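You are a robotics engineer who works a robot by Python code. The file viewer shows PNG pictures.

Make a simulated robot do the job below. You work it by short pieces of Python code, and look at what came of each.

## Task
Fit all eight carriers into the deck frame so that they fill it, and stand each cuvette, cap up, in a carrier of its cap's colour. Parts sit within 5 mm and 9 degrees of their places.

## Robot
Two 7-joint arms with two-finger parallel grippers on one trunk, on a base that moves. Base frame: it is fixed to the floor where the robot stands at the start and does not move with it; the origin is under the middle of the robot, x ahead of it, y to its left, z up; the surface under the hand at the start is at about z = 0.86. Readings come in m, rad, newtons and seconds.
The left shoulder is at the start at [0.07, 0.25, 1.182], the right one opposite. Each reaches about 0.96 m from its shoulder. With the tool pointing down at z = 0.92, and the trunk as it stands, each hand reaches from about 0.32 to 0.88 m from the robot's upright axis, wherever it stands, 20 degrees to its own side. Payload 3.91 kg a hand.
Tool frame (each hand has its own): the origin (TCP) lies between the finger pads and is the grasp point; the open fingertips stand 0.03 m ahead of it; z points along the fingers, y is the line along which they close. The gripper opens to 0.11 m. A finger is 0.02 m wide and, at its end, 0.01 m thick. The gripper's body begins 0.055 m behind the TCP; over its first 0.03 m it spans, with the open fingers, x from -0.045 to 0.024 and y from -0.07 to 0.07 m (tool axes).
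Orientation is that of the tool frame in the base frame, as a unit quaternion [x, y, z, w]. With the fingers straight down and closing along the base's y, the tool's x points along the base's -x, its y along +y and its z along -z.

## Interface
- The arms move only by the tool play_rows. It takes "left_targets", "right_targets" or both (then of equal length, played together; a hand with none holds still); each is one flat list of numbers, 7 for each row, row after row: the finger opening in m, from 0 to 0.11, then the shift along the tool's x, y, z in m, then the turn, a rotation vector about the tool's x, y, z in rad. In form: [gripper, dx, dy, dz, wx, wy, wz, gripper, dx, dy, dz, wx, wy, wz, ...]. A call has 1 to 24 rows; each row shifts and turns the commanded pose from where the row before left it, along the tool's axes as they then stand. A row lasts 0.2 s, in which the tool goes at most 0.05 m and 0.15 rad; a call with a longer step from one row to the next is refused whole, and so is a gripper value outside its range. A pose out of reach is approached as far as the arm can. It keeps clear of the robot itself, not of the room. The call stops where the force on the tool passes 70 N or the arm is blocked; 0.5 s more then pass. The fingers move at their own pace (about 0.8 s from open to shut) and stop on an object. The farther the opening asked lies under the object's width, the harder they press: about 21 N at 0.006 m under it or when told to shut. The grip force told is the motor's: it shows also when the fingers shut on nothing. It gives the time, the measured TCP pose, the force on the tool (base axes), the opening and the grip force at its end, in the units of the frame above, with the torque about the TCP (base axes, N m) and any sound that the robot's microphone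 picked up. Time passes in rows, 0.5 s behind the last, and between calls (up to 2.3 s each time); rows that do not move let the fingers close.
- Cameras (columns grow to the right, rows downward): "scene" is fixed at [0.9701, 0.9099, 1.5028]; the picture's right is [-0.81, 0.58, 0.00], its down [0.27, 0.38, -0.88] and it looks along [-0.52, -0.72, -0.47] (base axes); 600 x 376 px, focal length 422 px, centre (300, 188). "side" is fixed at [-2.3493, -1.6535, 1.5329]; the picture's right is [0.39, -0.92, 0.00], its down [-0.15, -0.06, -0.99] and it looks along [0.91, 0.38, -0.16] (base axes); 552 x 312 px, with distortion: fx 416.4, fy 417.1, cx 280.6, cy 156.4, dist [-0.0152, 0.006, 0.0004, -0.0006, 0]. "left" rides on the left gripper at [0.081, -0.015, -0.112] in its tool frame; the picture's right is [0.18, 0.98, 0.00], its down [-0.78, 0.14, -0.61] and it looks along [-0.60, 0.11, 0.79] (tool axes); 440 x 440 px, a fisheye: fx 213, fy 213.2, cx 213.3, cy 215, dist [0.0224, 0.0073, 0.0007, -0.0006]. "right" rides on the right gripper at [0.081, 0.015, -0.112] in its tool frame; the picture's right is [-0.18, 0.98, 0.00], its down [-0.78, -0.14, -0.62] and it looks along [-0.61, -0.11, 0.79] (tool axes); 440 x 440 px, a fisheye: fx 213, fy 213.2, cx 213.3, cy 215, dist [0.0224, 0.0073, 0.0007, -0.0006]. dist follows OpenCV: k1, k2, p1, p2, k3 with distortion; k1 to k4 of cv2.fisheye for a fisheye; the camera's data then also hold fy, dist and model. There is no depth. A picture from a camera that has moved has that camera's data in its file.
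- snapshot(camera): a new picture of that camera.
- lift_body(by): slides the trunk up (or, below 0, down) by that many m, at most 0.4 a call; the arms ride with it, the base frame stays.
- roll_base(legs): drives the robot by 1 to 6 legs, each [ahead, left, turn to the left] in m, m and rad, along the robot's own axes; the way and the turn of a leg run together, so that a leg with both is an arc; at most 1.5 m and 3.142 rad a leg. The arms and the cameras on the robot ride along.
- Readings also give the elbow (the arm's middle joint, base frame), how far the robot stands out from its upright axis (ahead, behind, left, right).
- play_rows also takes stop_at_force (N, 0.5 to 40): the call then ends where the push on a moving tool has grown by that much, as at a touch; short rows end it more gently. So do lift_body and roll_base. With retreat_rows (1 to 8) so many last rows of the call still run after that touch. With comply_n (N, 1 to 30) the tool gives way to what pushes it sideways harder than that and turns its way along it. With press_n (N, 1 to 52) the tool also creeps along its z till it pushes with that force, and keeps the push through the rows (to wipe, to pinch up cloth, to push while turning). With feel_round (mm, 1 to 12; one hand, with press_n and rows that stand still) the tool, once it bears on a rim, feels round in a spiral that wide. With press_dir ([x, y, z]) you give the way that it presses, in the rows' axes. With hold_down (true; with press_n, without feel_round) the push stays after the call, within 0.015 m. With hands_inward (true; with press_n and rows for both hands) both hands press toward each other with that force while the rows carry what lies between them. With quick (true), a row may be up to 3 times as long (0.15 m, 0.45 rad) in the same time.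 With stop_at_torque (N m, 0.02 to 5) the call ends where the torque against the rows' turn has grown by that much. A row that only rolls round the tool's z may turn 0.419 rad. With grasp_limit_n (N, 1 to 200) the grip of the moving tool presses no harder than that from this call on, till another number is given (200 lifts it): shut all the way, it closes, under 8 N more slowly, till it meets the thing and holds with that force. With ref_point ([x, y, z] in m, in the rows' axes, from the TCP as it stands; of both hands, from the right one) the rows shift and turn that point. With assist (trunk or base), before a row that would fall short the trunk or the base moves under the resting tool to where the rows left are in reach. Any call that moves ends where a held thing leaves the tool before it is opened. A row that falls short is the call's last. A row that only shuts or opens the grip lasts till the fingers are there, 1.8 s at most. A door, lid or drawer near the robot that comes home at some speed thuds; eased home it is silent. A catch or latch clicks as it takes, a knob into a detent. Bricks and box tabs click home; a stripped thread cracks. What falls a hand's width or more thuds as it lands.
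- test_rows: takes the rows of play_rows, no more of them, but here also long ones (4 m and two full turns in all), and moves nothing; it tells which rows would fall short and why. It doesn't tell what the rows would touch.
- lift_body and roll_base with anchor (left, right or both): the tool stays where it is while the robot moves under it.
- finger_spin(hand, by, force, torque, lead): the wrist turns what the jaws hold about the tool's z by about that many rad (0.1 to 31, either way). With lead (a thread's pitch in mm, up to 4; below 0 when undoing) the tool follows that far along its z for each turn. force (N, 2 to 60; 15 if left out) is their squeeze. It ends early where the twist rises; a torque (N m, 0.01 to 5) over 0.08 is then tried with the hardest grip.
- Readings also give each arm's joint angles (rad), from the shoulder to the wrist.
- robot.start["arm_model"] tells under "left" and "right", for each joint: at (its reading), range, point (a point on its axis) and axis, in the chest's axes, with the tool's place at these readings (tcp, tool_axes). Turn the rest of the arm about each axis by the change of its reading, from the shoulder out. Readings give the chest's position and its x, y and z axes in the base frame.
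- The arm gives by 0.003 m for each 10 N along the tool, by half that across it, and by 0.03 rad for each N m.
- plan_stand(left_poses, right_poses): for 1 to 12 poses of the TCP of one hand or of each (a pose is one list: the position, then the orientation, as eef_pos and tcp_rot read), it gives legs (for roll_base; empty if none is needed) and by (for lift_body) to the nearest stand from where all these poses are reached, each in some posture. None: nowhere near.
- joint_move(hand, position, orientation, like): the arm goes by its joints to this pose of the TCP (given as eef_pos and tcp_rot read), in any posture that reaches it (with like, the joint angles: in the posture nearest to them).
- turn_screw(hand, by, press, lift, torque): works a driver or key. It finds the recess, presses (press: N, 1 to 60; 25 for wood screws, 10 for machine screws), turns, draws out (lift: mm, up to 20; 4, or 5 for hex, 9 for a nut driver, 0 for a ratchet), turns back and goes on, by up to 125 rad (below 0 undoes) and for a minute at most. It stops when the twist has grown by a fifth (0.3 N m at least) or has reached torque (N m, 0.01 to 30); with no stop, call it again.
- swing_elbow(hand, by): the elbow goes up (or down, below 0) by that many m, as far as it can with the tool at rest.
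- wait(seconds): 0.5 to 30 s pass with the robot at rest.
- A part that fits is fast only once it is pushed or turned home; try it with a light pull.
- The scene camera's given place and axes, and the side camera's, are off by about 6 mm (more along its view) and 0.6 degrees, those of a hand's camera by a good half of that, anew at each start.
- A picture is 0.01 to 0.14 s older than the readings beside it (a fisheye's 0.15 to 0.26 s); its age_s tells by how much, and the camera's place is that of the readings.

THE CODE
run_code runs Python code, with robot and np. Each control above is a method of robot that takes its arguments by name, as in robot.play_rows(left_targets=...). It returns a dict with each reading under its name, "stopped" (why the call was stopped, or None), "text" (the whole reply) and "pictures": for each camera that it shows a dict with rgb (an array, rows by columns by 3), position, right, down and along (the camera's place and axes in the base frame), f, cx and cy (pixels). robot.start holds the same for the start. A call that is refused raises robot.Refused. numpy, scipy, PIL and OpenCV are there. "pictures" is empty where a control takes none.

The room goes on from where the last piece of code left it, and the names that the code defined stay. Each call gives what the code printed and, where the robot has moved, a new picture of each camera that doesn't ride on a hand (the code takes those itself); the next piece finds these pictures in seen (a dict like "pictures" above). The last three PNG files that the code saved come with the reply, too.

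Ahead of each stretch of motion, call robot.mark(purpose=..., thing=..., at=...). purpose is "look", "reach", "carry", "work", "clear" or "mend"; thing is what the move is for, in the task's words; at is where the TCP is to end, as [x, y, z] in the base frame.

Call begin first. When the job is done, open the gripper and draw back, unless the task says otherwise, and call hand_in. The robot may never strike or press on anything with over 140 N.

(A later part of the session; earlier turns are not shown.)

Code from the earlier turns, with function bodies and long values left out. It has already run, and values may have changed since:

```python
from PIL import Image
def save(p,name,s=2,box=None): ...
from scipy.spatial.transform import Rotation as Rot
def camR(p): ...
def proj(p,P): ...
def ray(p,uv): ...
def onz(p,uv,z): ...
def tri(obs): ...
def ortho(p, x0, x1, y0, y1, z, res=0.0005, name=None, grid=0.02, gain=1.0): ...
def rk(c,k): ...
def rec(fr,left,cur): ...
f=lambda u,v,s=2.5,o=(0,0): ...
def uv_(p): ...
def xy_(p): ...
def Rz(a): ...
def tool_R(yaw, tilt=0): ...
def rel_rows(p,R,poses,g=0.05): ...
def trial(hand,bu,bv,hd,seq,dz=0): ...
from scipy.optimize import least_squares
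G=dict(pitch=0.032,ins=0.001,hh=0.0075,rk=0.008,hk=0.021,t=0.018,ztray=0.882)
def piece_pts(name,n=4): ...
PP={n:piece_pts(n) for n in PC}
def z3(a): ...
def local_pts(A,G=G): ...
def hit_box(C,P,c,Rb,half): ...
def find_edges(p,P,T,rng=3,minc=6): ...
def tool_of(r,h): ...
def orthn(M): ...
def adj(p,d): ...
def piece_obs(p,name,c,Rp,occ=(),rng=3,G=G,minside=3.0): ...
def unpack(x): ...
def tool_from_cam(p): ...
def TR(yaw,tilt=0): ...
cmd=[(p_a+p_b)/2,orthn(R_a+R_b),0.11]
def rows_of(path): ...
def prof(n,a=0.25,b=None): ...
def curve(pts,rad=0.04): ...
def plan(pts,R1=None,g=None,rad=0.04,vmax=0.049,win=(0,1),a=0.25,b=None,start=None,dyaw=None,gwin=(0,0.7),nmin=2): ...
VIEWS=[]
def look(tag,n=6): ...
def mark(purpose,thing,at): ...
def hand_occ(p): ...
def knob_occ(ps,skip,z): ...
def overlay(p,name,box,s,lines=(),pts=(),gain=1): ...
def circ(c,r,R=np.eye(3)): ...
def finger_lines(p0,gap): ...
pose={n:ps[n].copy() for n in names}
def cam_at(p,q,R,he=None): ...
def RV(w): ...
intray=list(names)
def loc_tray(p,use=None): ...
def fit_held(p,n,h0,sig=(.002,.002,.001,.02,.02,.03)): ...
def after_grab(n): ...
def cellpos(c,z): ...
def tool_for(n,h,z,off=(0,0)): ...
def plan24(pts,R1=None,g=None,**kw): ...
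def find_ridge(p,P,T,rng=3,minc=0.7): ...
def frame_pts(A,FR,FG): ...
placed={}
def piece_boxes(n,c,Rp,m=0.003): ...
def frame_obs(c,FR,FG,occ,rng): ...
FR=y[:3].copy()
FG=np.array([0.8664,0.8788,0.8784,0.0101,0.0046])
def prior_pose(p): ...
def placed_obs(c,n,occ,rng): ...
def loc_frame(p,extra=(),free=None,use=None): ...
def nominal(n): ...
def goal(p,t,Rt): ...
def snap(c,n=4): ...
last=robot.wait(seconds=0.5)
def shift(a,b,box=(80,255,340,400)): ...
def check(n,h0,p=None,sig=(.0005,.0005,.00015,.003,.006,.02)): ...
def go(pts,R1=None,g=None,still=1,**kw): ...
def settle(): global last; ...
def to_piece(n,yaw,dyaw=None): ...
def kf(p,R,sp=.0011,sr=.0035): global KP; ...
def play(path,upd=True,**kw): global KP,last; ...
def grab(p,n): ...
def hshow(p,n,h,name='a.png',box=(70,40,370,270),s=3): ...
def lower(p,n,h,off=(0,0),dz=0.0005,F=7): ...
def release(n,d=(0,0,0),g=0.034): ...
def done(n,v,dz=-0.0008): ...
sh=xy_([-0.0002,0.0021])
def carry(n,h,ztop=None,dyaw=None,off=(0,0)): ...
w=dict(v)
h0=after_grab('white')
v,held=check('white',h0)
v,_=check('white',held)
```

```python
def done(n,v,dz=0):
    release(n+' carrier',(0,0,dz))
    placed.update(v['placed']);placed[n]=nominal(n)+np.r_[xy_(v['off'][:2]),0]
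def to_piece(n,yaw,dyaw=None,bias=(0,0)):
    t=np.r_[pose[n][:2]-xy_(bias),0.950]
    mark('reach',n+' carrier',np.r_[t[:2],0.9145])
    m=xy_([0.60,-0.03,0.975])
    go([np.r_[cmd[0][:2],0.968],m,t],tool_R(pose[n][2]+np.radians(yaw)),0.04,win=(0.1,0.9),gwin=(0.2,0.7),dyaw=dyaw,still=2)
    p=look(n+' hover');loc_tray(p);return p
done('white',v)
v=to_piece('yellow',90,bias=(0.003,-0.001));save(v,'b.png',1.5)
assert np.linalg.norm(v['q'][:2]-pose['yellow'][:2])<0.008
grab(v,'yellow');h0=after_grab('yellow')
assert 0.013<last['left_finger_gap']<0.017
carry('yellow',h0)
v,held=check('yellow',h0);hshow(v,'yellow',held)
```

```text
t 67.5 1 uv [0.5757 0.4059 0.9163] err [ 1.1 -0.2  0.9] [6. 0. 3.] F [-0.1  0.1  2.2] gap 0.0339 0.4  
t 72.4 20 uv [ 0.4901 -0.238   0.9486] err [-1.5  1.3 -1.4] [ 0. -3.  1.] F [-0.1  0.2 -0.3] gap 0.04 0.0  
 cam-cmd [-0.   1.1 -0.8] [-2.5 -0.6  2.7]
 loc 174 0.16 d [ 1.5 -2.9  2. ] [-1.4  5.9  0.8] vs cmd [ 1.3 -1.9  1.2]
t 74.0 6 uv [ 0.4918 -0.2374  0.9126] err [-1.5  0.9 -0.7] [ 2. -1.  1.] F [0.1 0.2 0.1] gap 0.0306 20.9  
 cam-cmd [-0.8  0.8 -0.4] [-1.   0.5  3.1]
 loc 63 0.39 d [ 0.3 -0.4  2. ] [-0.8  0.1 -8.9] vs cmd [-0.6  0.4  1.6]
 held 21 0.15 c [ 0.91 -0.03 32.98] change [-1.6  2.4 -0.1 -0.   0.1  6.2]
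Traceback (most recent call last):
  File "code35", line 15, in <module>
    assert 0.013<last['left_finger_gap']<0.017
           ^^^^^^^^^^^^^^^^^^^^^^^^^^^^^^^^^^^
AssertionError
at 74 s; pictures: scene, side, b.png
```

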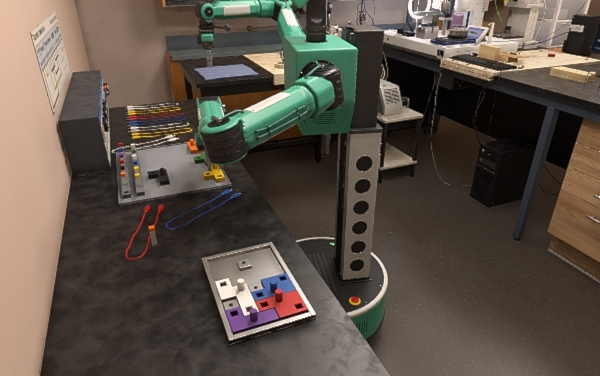

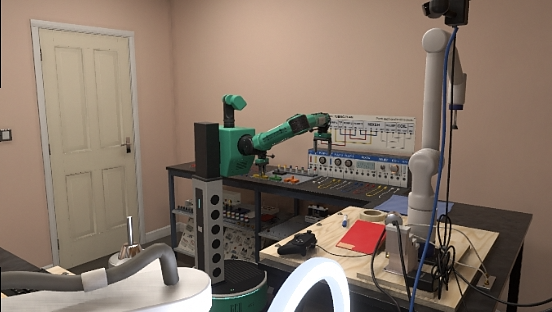

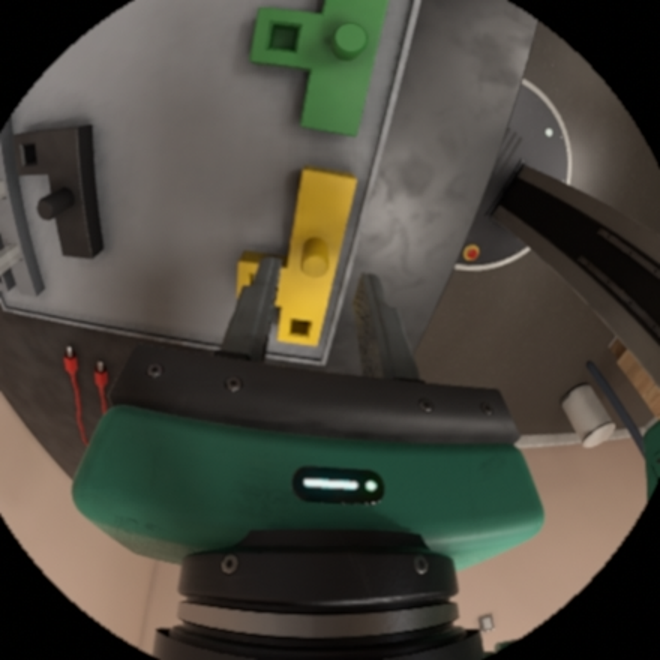

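```python
t=cmd[0]+[0,0,0.004]
mark('mend','yellow carrier',t)
play([(cmd[0],cmd[1],0.038),(t,cmd[1],0.038),(t,cmd[1],0.038),(t,cmd[1],0.038),(t,cmd[1],0.0),(t,cmd[1],0.0)])
def after_grab(n):
    p=look(n+' gripped')
    if n in intray: intray.remove(n)
    q,R=prior_pose(p)
    h=(np.array([-0.0003,-0.0003,q[2]+0.0012-G['ztray']]),R.T@Rz(pose[n][2]))
    h=fit_held(p,n,h,sig=(.003,.0003,.0005,.0015,.0015,.03))
    overlay(cam_at(p,np.zeros(3),np.eye(3)),'b.png',(110,70,330,260),3,[],[(local_pts(PP[n])@h[1].T+h[0],'cyan')],gain=1.2)
    return h
h0=after_grab('yellow')
```

```text
t 75.8 6 uv [ 0.493  -0.2378  0.917 ] err [0.2 0.4 0. ] [ 2.  1. -0.] F [-0.2 -0.3  0.4] gap 0.015 21.2  
 cam-cmd [-0.1 -0.8 -1.3] [2.  2.3 0.8]
 held 29 0.08 c [ 1.11 -0.27 35.59] change [ 1.4  0.  -0.2  0.   0.   0.7]
at 76 s; pictures: scene, side, b.png
```

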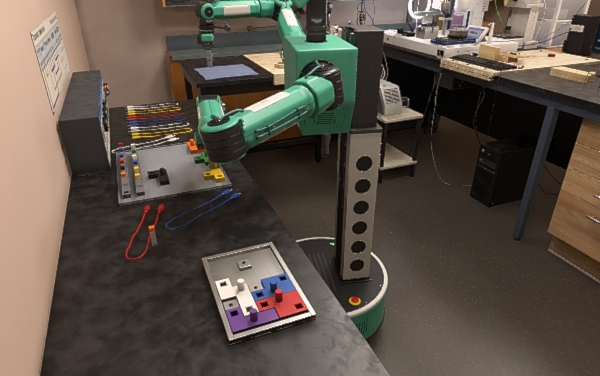

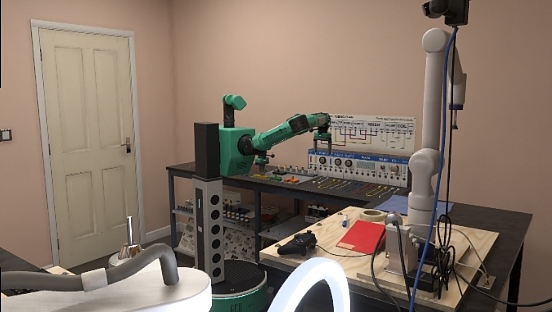

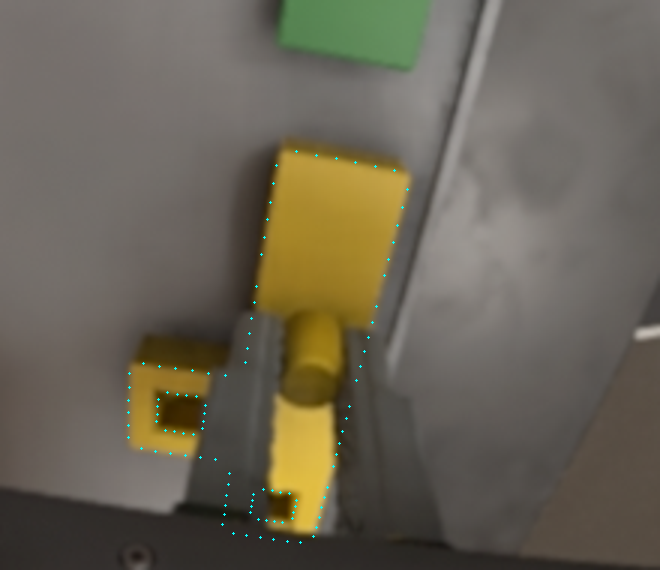

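```python
def grab(p,n):
    t=np.r_[pose[n][:2],G['ztray']+0.037]+p['R']@[0.0015,0.0003,0]-p['q']+cmd[0]
    yw=np.arctan2(-p['R'][0,1],p['R'][1,1]);yw=pose[n][2]+np.round((yw-pose[n][2])/(np.pi/12))*np.pi/12
    pa=plan([np.r_[t[:2],cmd[0][2]-0.012],t],tool_R(yw),vmax=0.02,a=0.3,b=0.5,rad=0.005,nmin=3)
    e=pa[-1];pa+=[e,(e[0],e[1],0.0),(e[0],e[1],0.0)]
    play(pa)
print(fit_held(VIEWS[-1],'yellow',h0,sig=(.003,.0003,.003,.0015,.0015,.03))[0])
carry('yellow',h0)
v,held=check('yellow',h0,sig=(.0005,.0005,.0005,.003,.006,.02));hshow(v,'yellow',held)
```

```text
held 29 0.06 c [ 1.13 -0.26 35.51] change [ 0.   0.  -0.1 -0.   0.1 -0.2]
[ 0.0011 -0.0003  0.0355]
t 80.7 21 uv [0.4784 0.3112 0.9377] err [-0.2 -0.4 -1.6] [-0. -1. -2.] F [-0.1 -0.  -0.8] gap 0.015 21.4  
 cam-cmd [-0.1 -0.5 -1. ] [-0.7  1.7 -1.2]
 held 30 0.15 c [ 0.92 -0.3  36.25] change [-0.2 -0.   0.7  0.2 -2.8  1.5]
 locF [39 12 16] 0.07 d [ 0.8  1.7 -1. ] [-0.5  0.4  1.6] vs cmd [ 0.7  1.3 -2. ]
   red(0) -0.1 -0.5 -4 | blue(0) -0.2 -0.1 -9 | purple(0) 0.2 0.9 5 | white(24) 1.4 1.0 10
 piece off mm [ 0.67  1.3  19.15] mrad [ 1.2  0.9 -1.5]
at 81 s; pictures: scene, side, a.png
```

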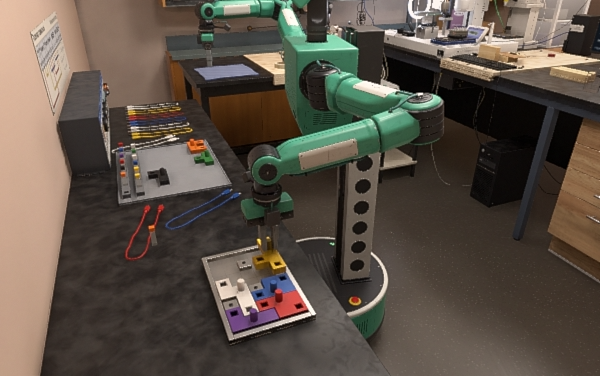

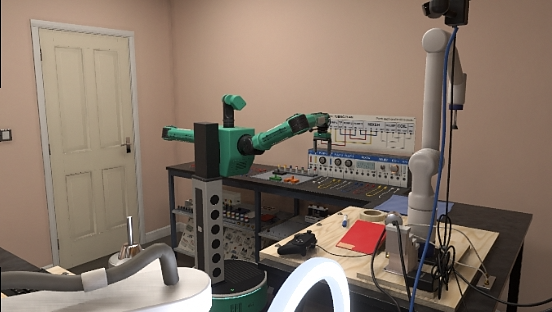

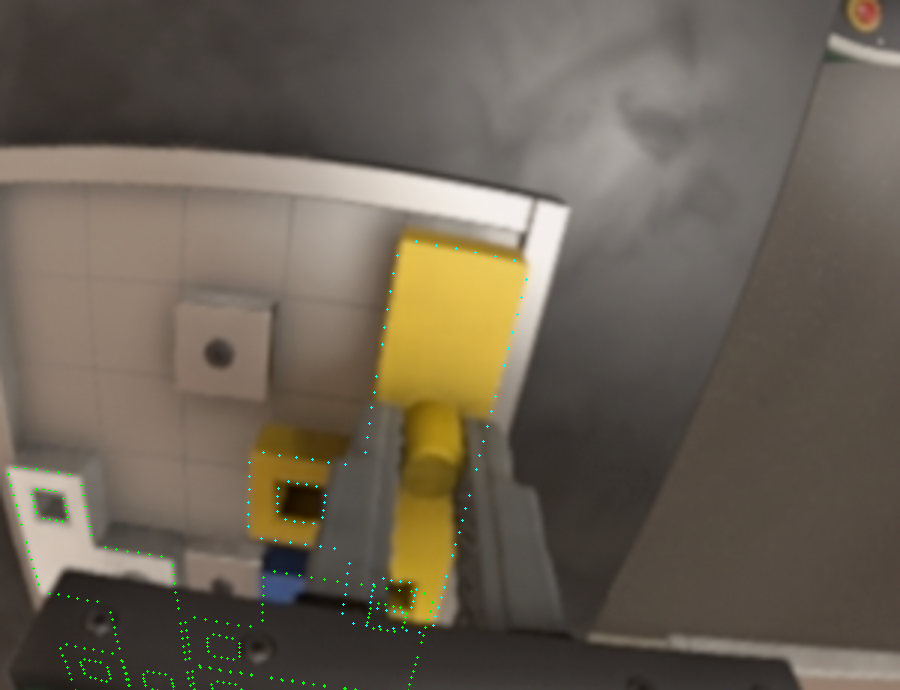

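```python
lower(v,'yellow',held,(0.0,-0.0002),dz=0.0005,F=10)
v,_=check('yellow',held);hshow(v,'yellow',held)
```

```text
t 82.5 8 uv [0.478  0.3097 0.9187] err [ 0.1 -0.3 -1.2] [ 2. -0. -3.] F [-0.1  2.9 -0.3] gap 0.015 21.0  
 cam-cmd [-0.4  0.1 -1.5] [2.6 2.9 0.6]
 held 29 0.16 c [ 3.2  -0.23 36.25] change [ 2.3  0.1 -0.  -0.4  2.3  9.2]
 locF [36 12 13] 0.08 d [1.  0.7 1.5] [-0.3  0.4  0.6] vs cmd [0.7 0.6 0.1]
   red(0) -0.1 -0.5 -4 | blue(0) -0.2 -0.1 -9 | purple(0) 0.2 0.9 5 | white(6) 0.8 1.3 4
 piece off mm [ 0.   -3.04  2.2 ] mrad [ 0.7  1.4 -9.9]
at 83 s; pictures: scene, side, a.png
```

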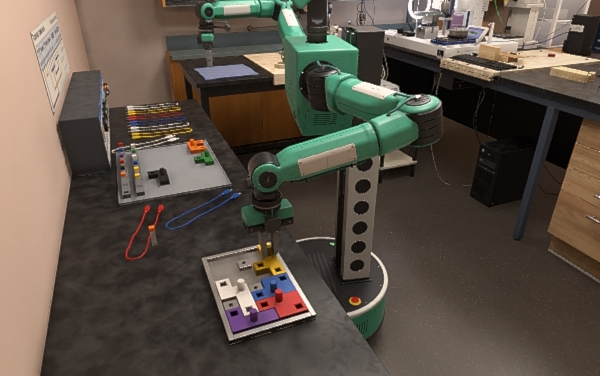

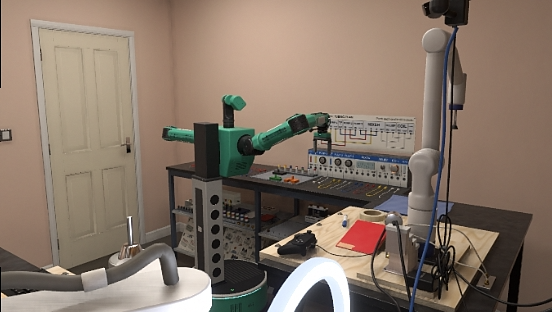

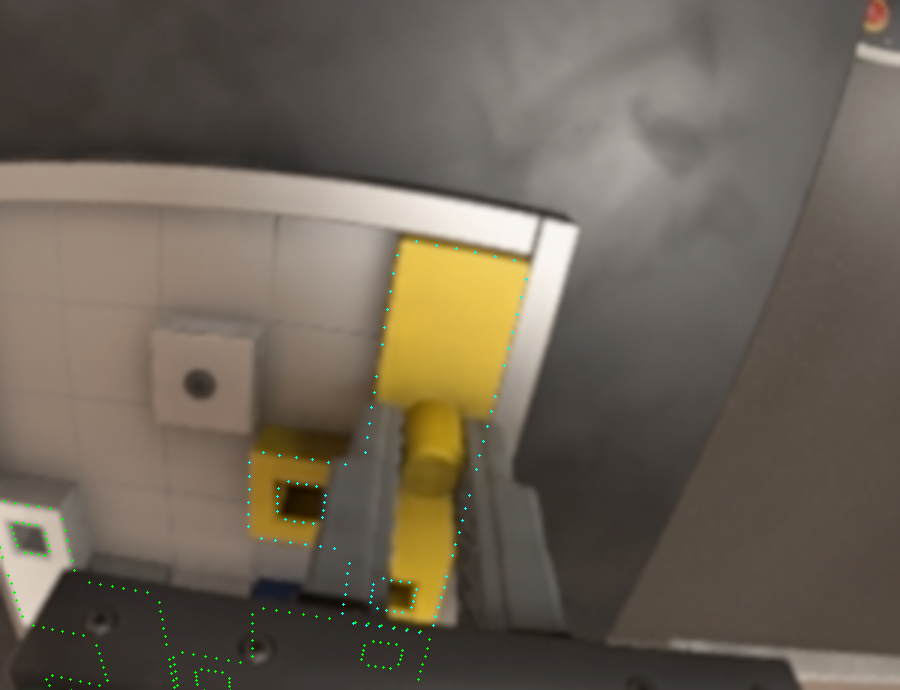

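```python
release('yellow carrier',(0,0.0004,-0.0012));placed['yellow']=nominal('yellow')+np.r_[xy_([0,-0.0005]),0]
v=to_piece('green',180,dyaw=90,bias=(0.004,0.001));save(v,'a.png',2)
print(last['left_joint angles'])
```

```text
t 82.8 1 uv [0.4779 0.3096 0.9186] err [-0.1 -0.8  0.2] [ 5.  0. -3.] F [0.1 1.5 2.4] gap 0.015 21.9  
t 83.4 1 uv [0.478  0.3099 0.9189] err [-0.1 -0.3  0.4] [-4.  4. -1.] F [0.2 0.9 1. ] gap 0.034 0.1  
t 88.4 21 uv [ 0.4961 -0.3584  0.9516] err [0.1 0.7 1.6] [-0. -0. -3.] F [-0.  -0.4  0.2] gap 0.0402 0.0  
 cam-cmd [ 0.9 -0.1  0.9] [-1.4  1.7 -2.5]
 loc 151 0.19 d [ 4.7 -0.7  1. ] [-0.4  0.1 -0.3] vs cmd [ 5.4 -0.6  1.8]
[1.463, 0.403, -1.555, 1.99, -1.674, 1.585, 1.805]
at 88 s; pictures: scene, side, a.png
```

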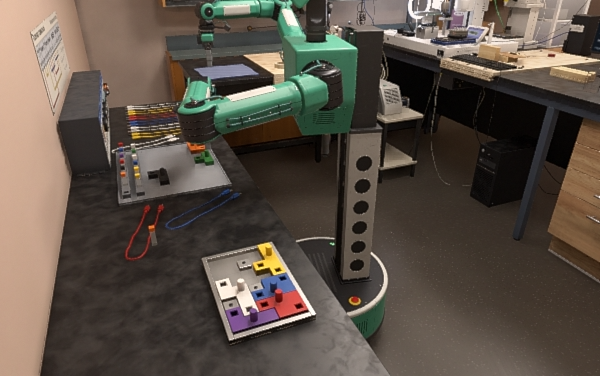

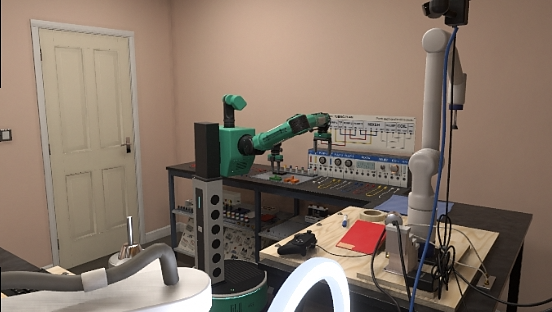

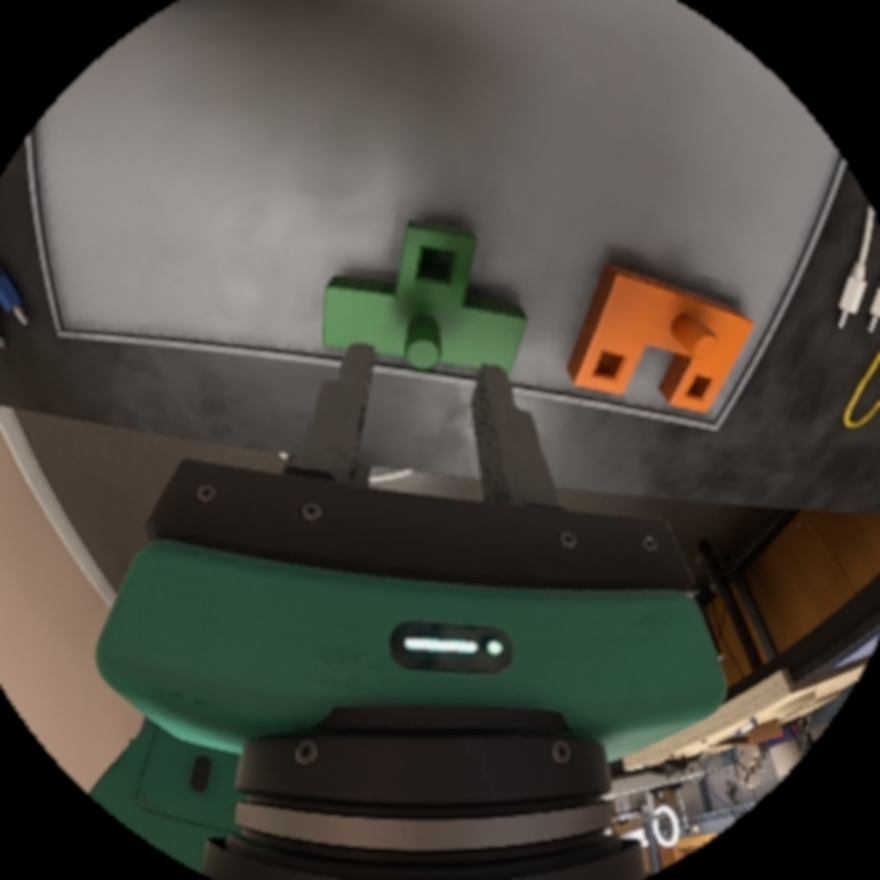

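```python
def after_grab(n):
    p=look(n+' gripped')
    if n in intray: intray.remove(n)
    q,R=prior_pose(p)
    h=(np.array([-0.0015,-0.0003,q[2]+0.0012-G['ztray']]),R.T@Rz(pose[n][2]))
    h=fit_held(p,n,h,sig=(.003,.0003,.0008,.002,.002,.03))
    overlay(cam_at(p,np.zeros(3),np.eye(3)),'b.png',(110,70,330,260),3,[],[(local_pts(PP[n])@h[1].T+h[0],'cyan')],gain=1.3)
    return h
grab(v,'green');h0=after_grab('green')
assert 0.013<last['left_finger_gap']<0.017
carry('green',h0,dyaw=-90)
v,held=check('green',h0);hshow(v,'green',held)
```

```text
t 90.2 6 uv [ 0.4982 -0.3575  0.918 ] err [2.1 0.3 1.4] [-2. -0.  1.] F [ 0.1 -0.1 -0.1] gap 0.0149 20.9  
 cam-cmd [ 0.7  0.7 -0.2] [-2.  -1.2  2.4]
 held 54 0.29 c [-2.05 -0.52 36.67] change [-0.6 -0.2 -0.3  0.1  0.1 19.2]
t 95.8 23 uv [0.5423 0.373  0.941 ] err [-0.1  0.4  0.6] [ 1. -3.  1.] F [-0.7  0.8  0.1] gap 0.0149 20.8  
 cam-cmd [ 0.2  0.2 -1.6] [ 0.5 -0.8  2.6]
 held 59 0.3 c [-1.72 -0.32 37.33] change [ 0.3  0.2  0.7  5.4 -4.3  0.5]
 locF [33 24 48] 0.1 d [ 0.8 -0.4  0.1] [-0.6  1.1  1.6] vs cmd [ 1.  -0.2 -1. ]
   red(0) -0.1 -0.5 -4 | blue(16) -0.1 0.2 -9 | purple(0) 0.2 0.9 5 | white(43) 1.0 0.5 7 | yellow(64) -0.6 -0.8 1
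 piece off mm [ 0.7  -0.41 21.16] mrad [ 4.7 -6.   3.4]
at 96 s; pictures: scene, side, b.png, a.png
```

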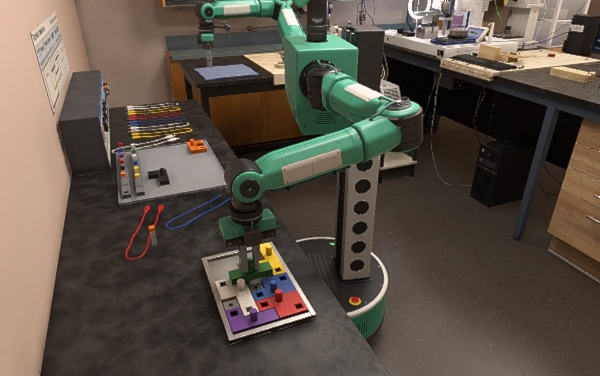

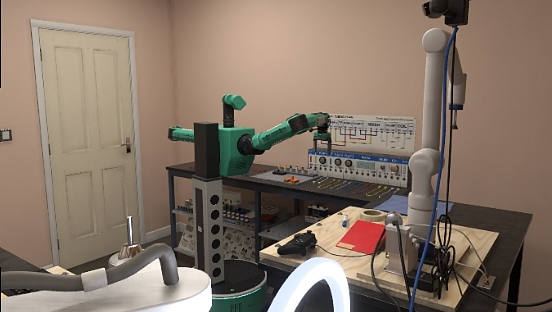

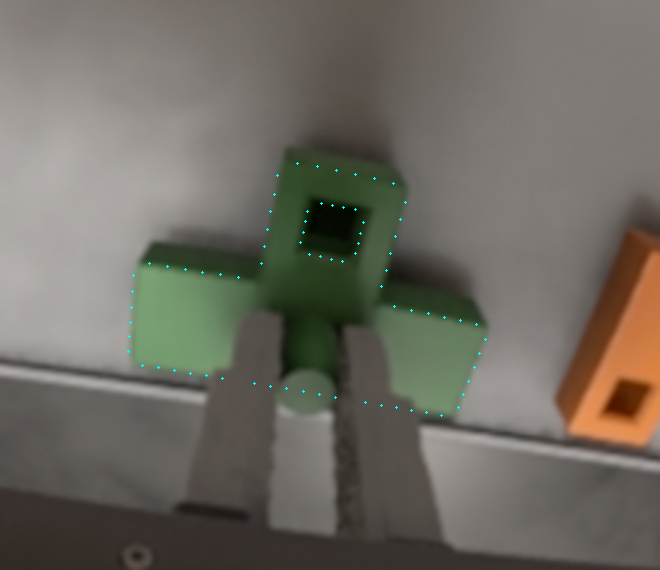

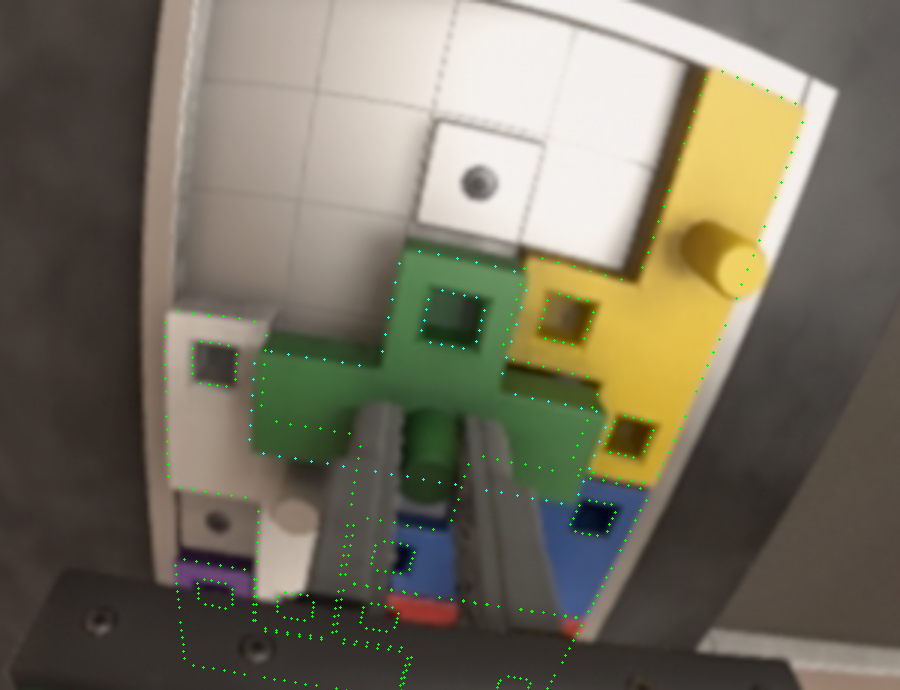

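```python
placed.update(v['placed'])
lower(v,'green',held,(0.0001,0.0),dz=0.0002,F=10)
v,_=check('green',held,sig=None);hshow(v,'green',held)
```

```text
t 98.5 9 uv [0.5407 0.3736 0.9195] err [-1.2  0.3 -0.3] [ 1. -7.  4.] F [-0.1  0.1  0.3] gap 0.0149 20.8  
 cam-cmd [ 0.2 -1.7  1. ] [-1.  -4.1  4.4]
 locF [30 12 44] 0.12 d [ 0.6  1.2 -0.4] [-1.3  1.8  1.4] vs cmd [ 0.5 -0.   0.3]
   red(0) -0.1 -0.5 -4 | blue(14) -0.0 0.4 -9 | purple(0) 0.2 0.9 5 | white(40) 1.2 0.6 2 | yellow(74) -0.7 -0.8 3
 piece off mm [-0.72  0.17  1.45] mrad [-1.7 -4.3  2.9]
at 99 s; pictures: scene, side, a.png
```

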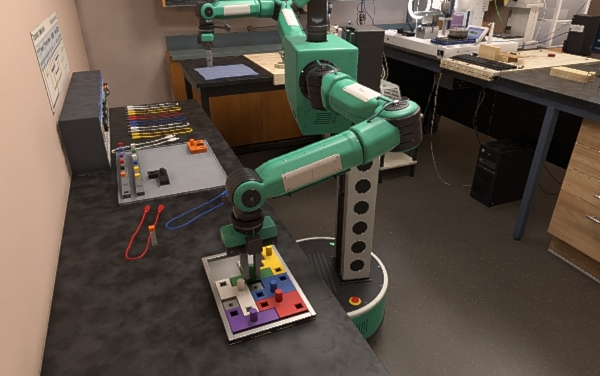

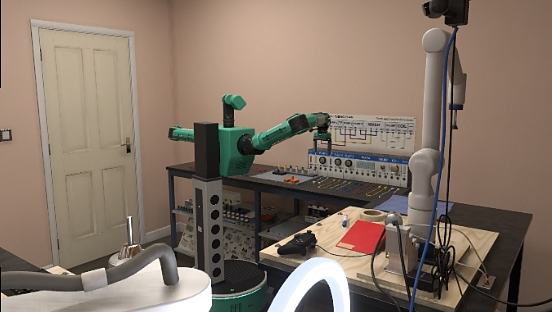

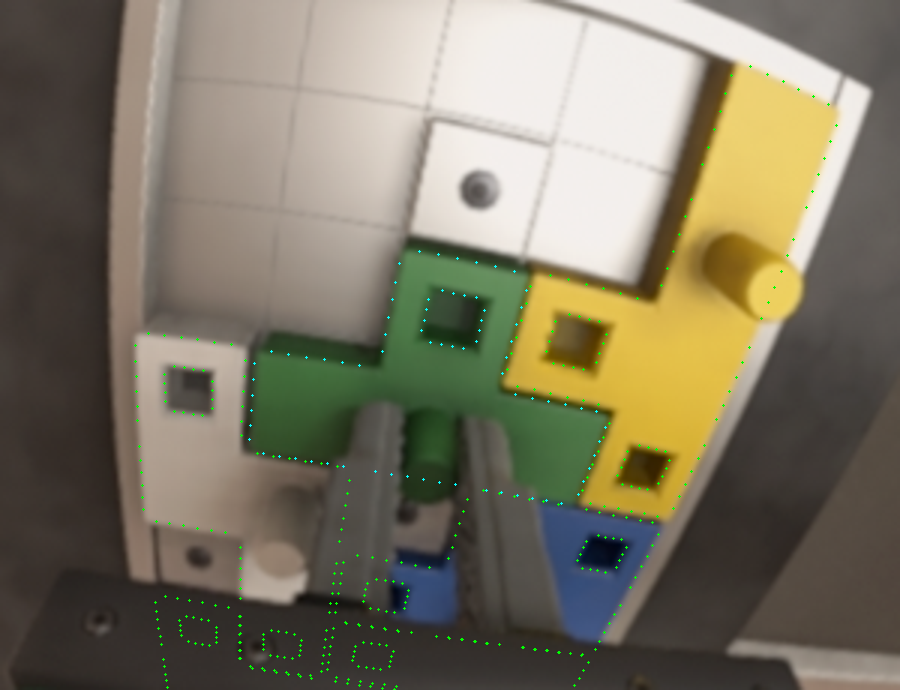

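```python
done('green',v,-0.0008)
v=to_piece('black',0,bias=(0.002,0));save(v,'c.png',2)
assert np.linalg.norm(v['q'][:2]-pose['black'][:2])<0.008
grab(v,'black');h0=after_grab('black')
assert 0.013<last['left_finger_gap']<0.017
t,Rt=tool_for('black',h0,G['zf']+0.023);t=t-xy_([0.0017,0.0025,0])
pts=[np.r_[cmd[0][:2],0.978],np.r_[t[:2],0.98],t]
# half turn: time-based turn over 22 rows
cv=curve([cmd[0]]+pts,0.025);ss=prof(24,0.1,0.2)
print(np.array([uv_(cv(s_)) for s_ in ss])[[0,1,2,3,-5,-4,-3,-2,-1]])
```

```text
t 98.8 1 uv [0.5406 0.3735 0.9195] err [-0.8  0.2  0.6] [ 1. -5.  3.] F [1.5 1.2 2.6] gap 0.0149 21.0  
t 99.6 1 uv [0.5409 0.373  0.9183] err [-0.3 -0.4 -0.8] [-1. -0.  2.] F [0.  0.5 1. ] gap 0.034 0.0  
t 104.2 20 uv [ 0.6671 -0.2612  0.9488] err [-0.4 -1.8 -1.2] [-0.  2. -2.] F [ 0.3  0.3 -0.2] gap 0.0399 0.1  
 cam-cmd [ 0.1 -0.4  0.5] [-2.1  3.2 -0.5]
 loc 42 0.1 d [-0.5 -1.2  1.3] [-0.1  0.   0.2] vs cmd [-0.4 -1.9  1.5]
t 106.1 6 uv [ 0.6693 -0.256   0.9181] err [0.8 1.2 1.2] [ 2.  4. -2.] F [ 0.1  0.1 -0.2] gap 0.0146 20.9  
 cam-cmd [-0.5  1.2  0.9] [ 0.3  1.9 -0.3]
 held 40 0.09 c [-1.28 -0.32 38.21] change [ 0.2 -0.   0.3  0.2 -0.1 20.9]
[[ 0.6687 -0.2569  0.9239]
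 [ 0.6687 -0.2569  0.9437]
 [ 0.6679 -0.2499  0.9725]
 [ 0.6646 -0.2196  0.9781]
 [ 0.609   0.2832  0.9799]
 [ 0.6068  0.3036  0.9714]
 [ 0.6063  0.3078  0.9556]
 [ 0.6063  0.3079  0.9457]
 [ 0.6063  0.3079  0.9424]]
at 106 s; pictures: scene, side, c.png, b.png
```

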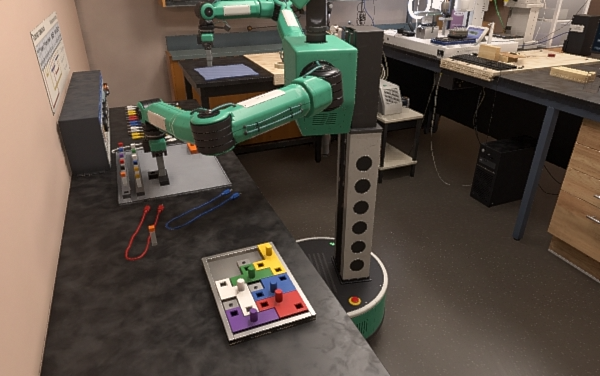

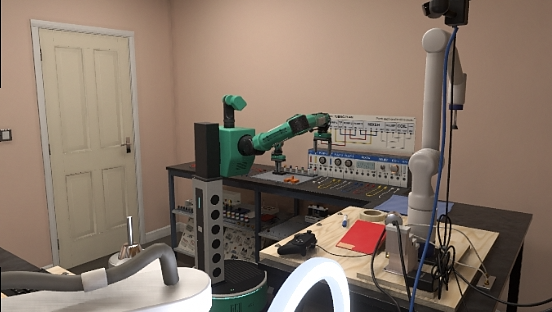

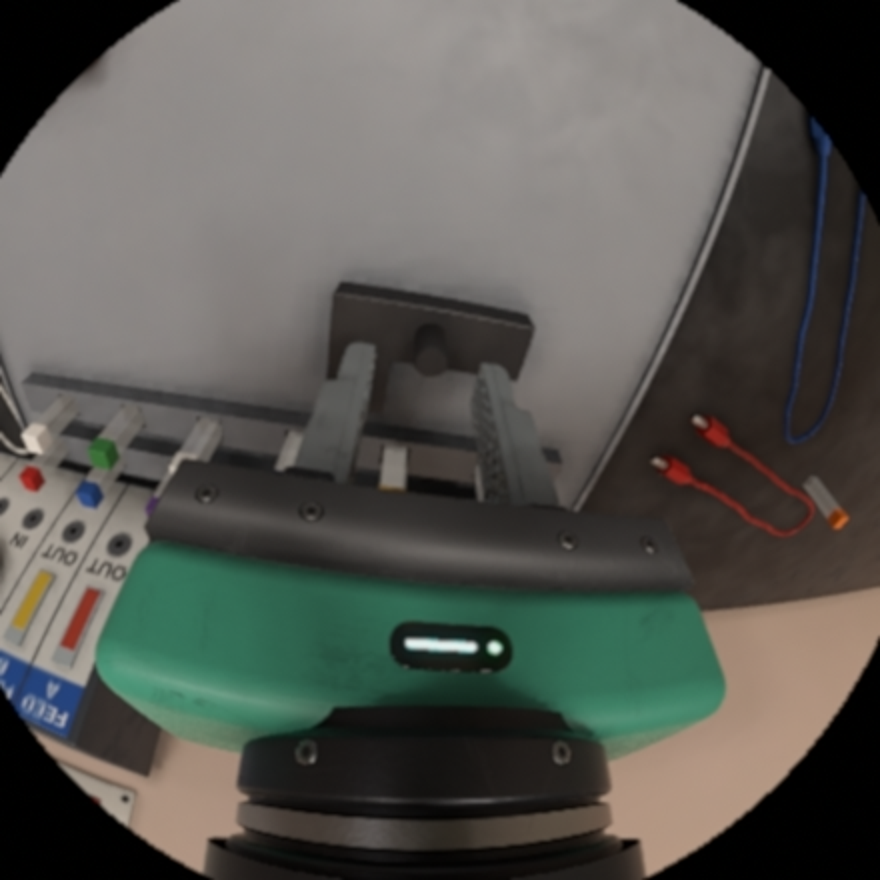

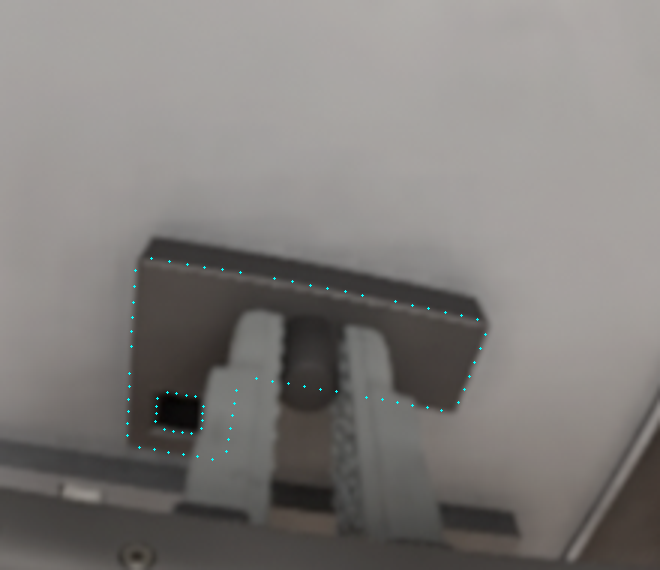

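```python
mark('carry','black carrier',tool_for('black',h0,G['zf'])[0])
cv=curve([cmd[0],np.r_[cmd[0][:2],0.99],np.r_[t[:2],0.99],np.r_[t[:2],0.972]],0.03)
y0=np.arctan2(-cmd[1][0,1],cmd[1][1,1]);y1=np.arctan2(-Rt[0,1],Rt[1,1]);dy=(y1-y0)%(2*np.pi);w=Rot.from_matrix((Rz(dy)@cmd[1]).T@Rt).as_rotvec()
pa=[(cv(s_),Rz(dy*k)@cmd[1]@RV(w*k),0.0) for s_,k in zip(prof(24,0.08,0.15),np.clip((np.arange(24)-1)/22,0,1))]
tr=robot.test_rows(left_targets=rows_of(pa))['text'];assert 'every row' in tr,tr
play(pa)
pa=plan([t],Rt,vmax=0.015,a=0.2,b=0.5);play(pa+pa[-1:]*2)
v,held=check('black',h0);hshow(v,'black',held,box=(20,60,420,300),s=2.6)
```

```text
t 112.2 24 uv [0.6065 0.3074 0.9711] err [ 0.2 -0.5 -0.9] [-1. -1.  1.] F [-0.6 -0.6 -0.2] gap 0.0146 21.0  
t 113.3 5 uv [0.6048 0.3081 0.941 ] err [-1.5  0.2 -1.4] [-3. -1.  1.] F [ 0.3 -0.2 -1.1] gap 0.0146 20.7  
 cam-cmd [ 0.5  0.6 -0.5] [-0.5  1.2  1.7]
 held 29 0.19 c [-2.12 -0.2  37.98] change [-0.8  0.1 -0.2 -0.6  1.8  7.6]
 locF [ 0 21 11] 0.11 d [ 1.   1.5 -0.1] [-1.5 -0.1 -0.6] vs cmd [ 1.2  1.9 -0.7]
   red(21) -0.6 0.1 -4 | blue(20) -0.2 0.4 -9 | purple(46) -0.3 1.2 5 | white(57) -0.4 0.5 3 | yellow(0) -0.7 -0.8 3 | green(4) -0.7 0.0 0
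 piece off mm [-1.9  -0.76 22.01] mrad [-3.7 -1.6 -6.4]
at 113 s; pictures: scene, side, a.png
```

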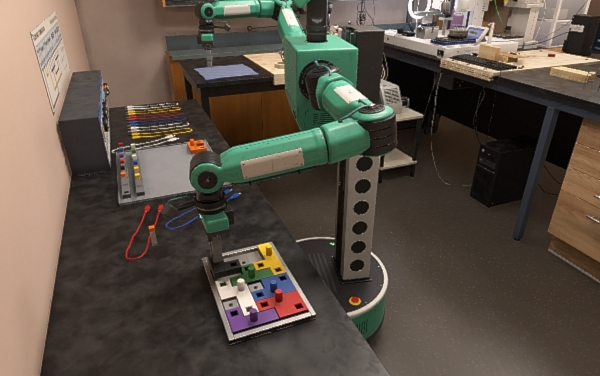

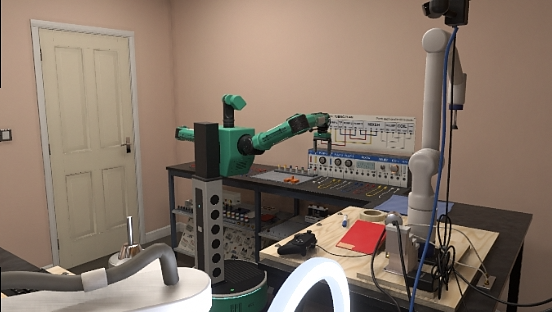

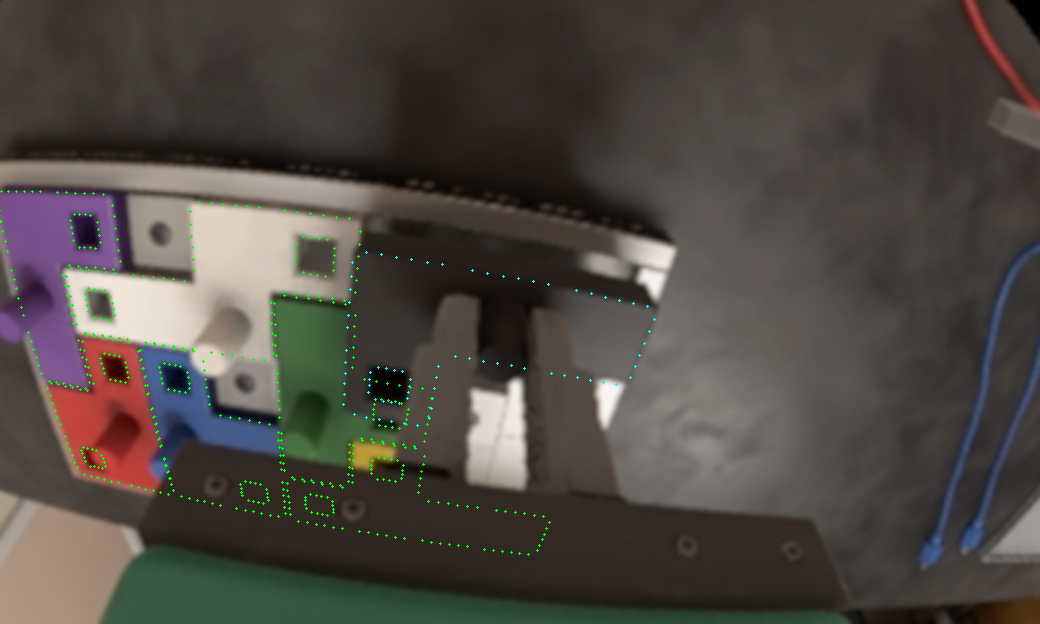

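```python
import io,contextlib
def quiet(fn,*a,**k):
    with contextlib.redirect_stdout(io.StringIO()): return fn(*a,**k)
vb=v
fv=[w for w in VIEWS if 'over frame' in w['tag'] and 'placed' in w]
print([(w['tag'],len(w['placed'])) for w in fv])
# joint fit: two green views + yellow views + black view
sel=[w for w in fv if w['tag'].startswith(('green','black'))]
hs={'green':(np.array([-1.72,-0.32,37.33])*1e-3),'black':h0[0]}
use=['red','blue','purple','white','yellow']
zz=np.r_[np.zeros(6*len(sel)),np.concatenate([placed[n] for n in use]),G['zf'],FG[1:4],G['ins'],G['hh']]
def un(z):
    cs=[cam_at(w,w['q']+z[6*i:6*i+3],RV(z[6*i+3:6*i+6])@w['R']) for i,w in enumerate(sel)];o=6*len(sel)
    g=dict(G,zf=z[-6],ins=z[-2],hh=z[-1]);return cs,{n:z[o+3*i:o+3*i+3] for i,n in enumerate(use)},g,np.r_[FG[0],z[-5:-2],FG[4]]
z0=zz.copy();keep=dict(placed);Gk=dict(G)
for it in range(3):
    cs,pl,g,fg=un(zz);placed.update(pl);G.update(g);OB=[]
    for i,w in enumerate(sel):
        n_=w['tag'].split()[0];occ=hand_occ(w)+piece_boxes(n_,w['q']+w['R']@hs[n_],Rz(nominal(n_)[2]),.004)
        pb=[b for n in w['placed'] for b in piece_boxes(n,np.r_[placed[n][:2],G['zf']],Rz(placed[n][2]))]
        OB.append((i,None,*frame_obs(cs[i],FR,fg,occ+pb,2)))
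        OB+=[(i,n,*placed_obs(cs[i],n,occ,2)) for n in use]
    def rs(z):
        cs,pl,g,fg=un(z)
        r=[((proj(cs[i],frame_pts(A,FR,fg) if n is None else local_pts(A,g)@Rz(pl[n][2]).T+np.r_[pl[n][:2],g['zf']])-e)*nn).sum(1)/.35 for i,n,A,e,nn in OB]
        return np.r_[np.concatenate(r),z[:6*len(sel)]/.002,(z-z0)[6*len(sel):]/.02]
    s=least_squares(rs,zz,loss='soft_l1',x_scale=.001);zz=s.x
cs,pl,g,fg=un(zz);placed.update(keep);G.update(Gk)
print(np.median(abs(s.fun))*.35,g,fg,FG);print(np.array([np.r_[uv_(a[:3]),uv_(a[3:])] for a in zz[:18].reshape(-1,6)])*1e3)
for n in use: print(n,uv_(pl[n][:2]-nominal(n)[:2])*1e3,(pl[n][2]-nominal(n)[2])*1e3)
w=[w for w in VIEWS if w['tag']=='black gripped'][0]
ims=[overlay(cam_at(p,np.zeros(3),np.eye(3)),None,(140,135,290,230),6,[],[(local_pts(PP['black'])@h0[1].T+h0[0],'cyan')],gain=1.8) for p in (w,vb)]
Image.fromarray(np.concatenate(ims)).save('a.png')
```

```text
[('red over frame', 0), ('red over frame', 0), ('red over frame', 0), ('red over frame', 0), ('red over frame', 0), ('blue over frame', 1), ('blue over frame', 1), ('purple over frame', 2), ('purple over frame', 2), ('purple over frame', 2), ('purple over frame', 2), ('white over frame', 3), ('white over frame', 3), ('yellow over frame', 4), ('yellow over frame', 4), ('green over frame', 5), ('green over frame', 5), ('black over frame', 6)]
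0.1205658602968344 {'pitch': 0.032, 'ins': np.float64(0.00072935956254552), 'hh': np.float64(0.006747259835700207), 'rk': 0.007, 'hk': 0.023, 't': 0.016, 'ztray': np.float64(0.8814480538601376), 'zf': np.float64(0.8826255027615637)} [0.8652 0.8771 0.8764 0.0104 0.0046] [0.8652 0.8776 0.8772 0.0101 0.0046]
[[ 0.2213  0.2123 -0.1339 -3.3581  2.9081 -0.1982]
 [ 0.2657  0.2159 -0.1224 -4.1244  3.9151  0.0777]
 [ 0.652  -0.354   0.2496 -0.0907  0.2395  2.0866]]
red [ 0.5899 -1.3733] -5.005494865615967
blue [ 0.9574 -0.8317] -16.69874643476077
purple [ 0.5399 -0.2289] 6.596484467213504
white [ 0.6896 -0.3279] 1.9022232101548187
yellow [-0.0272 -1.106 ] 0.6940264897941084
at 113 s; pictures: a.png
```

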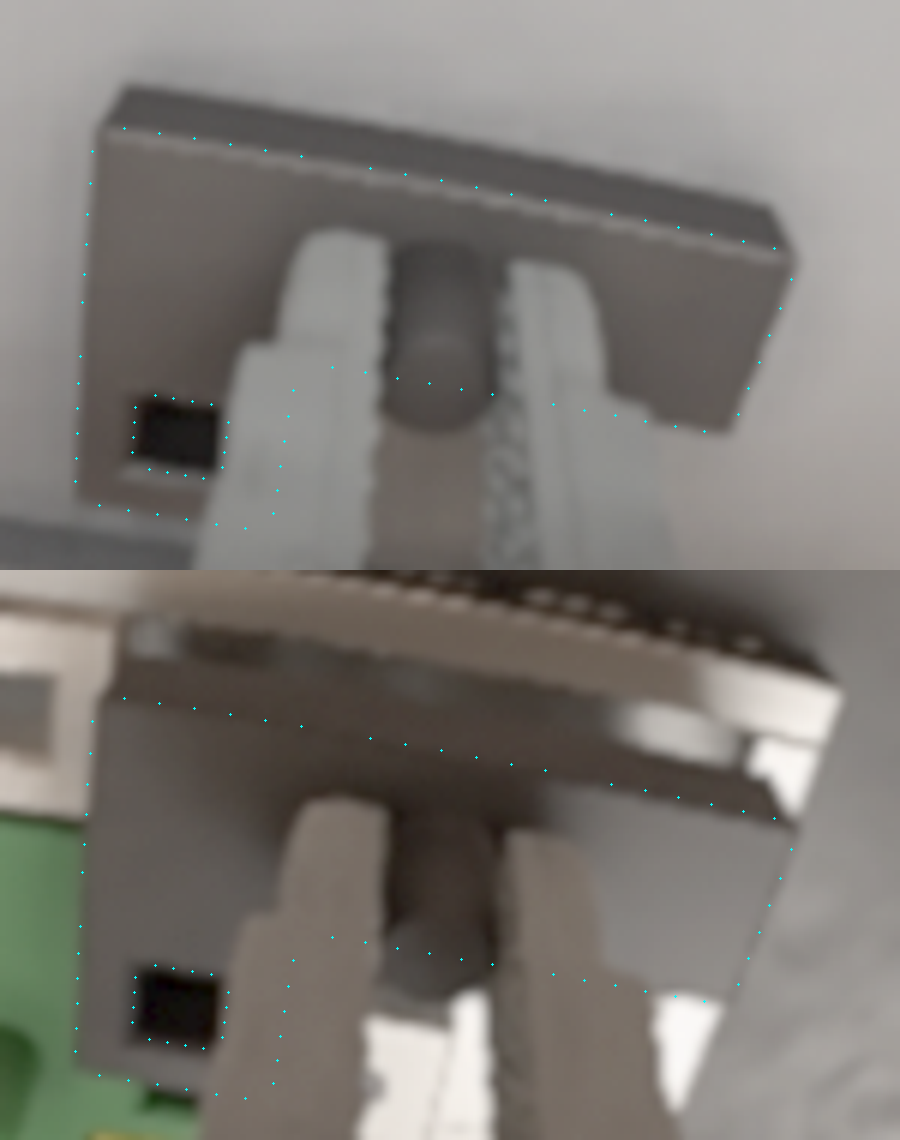

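```python
G.update(zf=0.8825,ins=0.0006,hh=0.0068,t=0.017);FG=fg.copy();placed.update(pl)
held=((h0[0]*.6+held[0]*.4),orthn(h0[1]*2+held[1]))
v,held=check('black',held,vb,None)
lower(v,'black',held,(0.0004,-0.0003),dz=-0.001,F=10)
v,_=check('black',held,sig=None);hshow(v,'black',held,box=(20,60,420,300),s=2.6)
```

```text
locF [ 0 19  4] 0.09 d [ 1.5  1.  -0.1] [-0.2 -0.1 -0.1] vs cmd [ 1.6  1.5 -0.6]
   red(21) 0.5 -1.2 -5 | blue(19) 0.9 -0.7 -16 | purple(46) 0.4 -0.1 7 | white(58) 0.5 -0.3 0 | yellow(0) -0.0 -1.1 1 | green(4) -0.6 -0.6 -0
 piece off mm [-0.97 -1.08 20.63] mrad [-2.1 -0.3 -0.7]
t 115.3 9 uv [0.6063 0.3083 0.9194] err [-0.9 -0.4 -0.9] [-1.  7.  2.] F [-2.7  0.2  1. ] gap 0.0146 20.4  
 cam-cmd [-1.  -0.4  0.7] [-1.8  5.1  3.1]
 locF [ 0 15  4] 0.14 d [2.9 3.  0.6] [-10.8  -2.7   2.1] vs cmd [2.  2.6 1. ]
   red(17) 0.8 0.1 -39 | blue(5) 0.9 -0.9 -18 | purple(45) 0.7 0.3 0 | white(58) 0.5 -0.1 -1 | yellow(0) -0.0 -1.1 1 | green(3) -0.7 -0.3 -1
 piece off mm [0.38 0.27 0.42] mrad [-11.6   3.7   3.8]
at 115 s; pictures: scene, side, a.png
```

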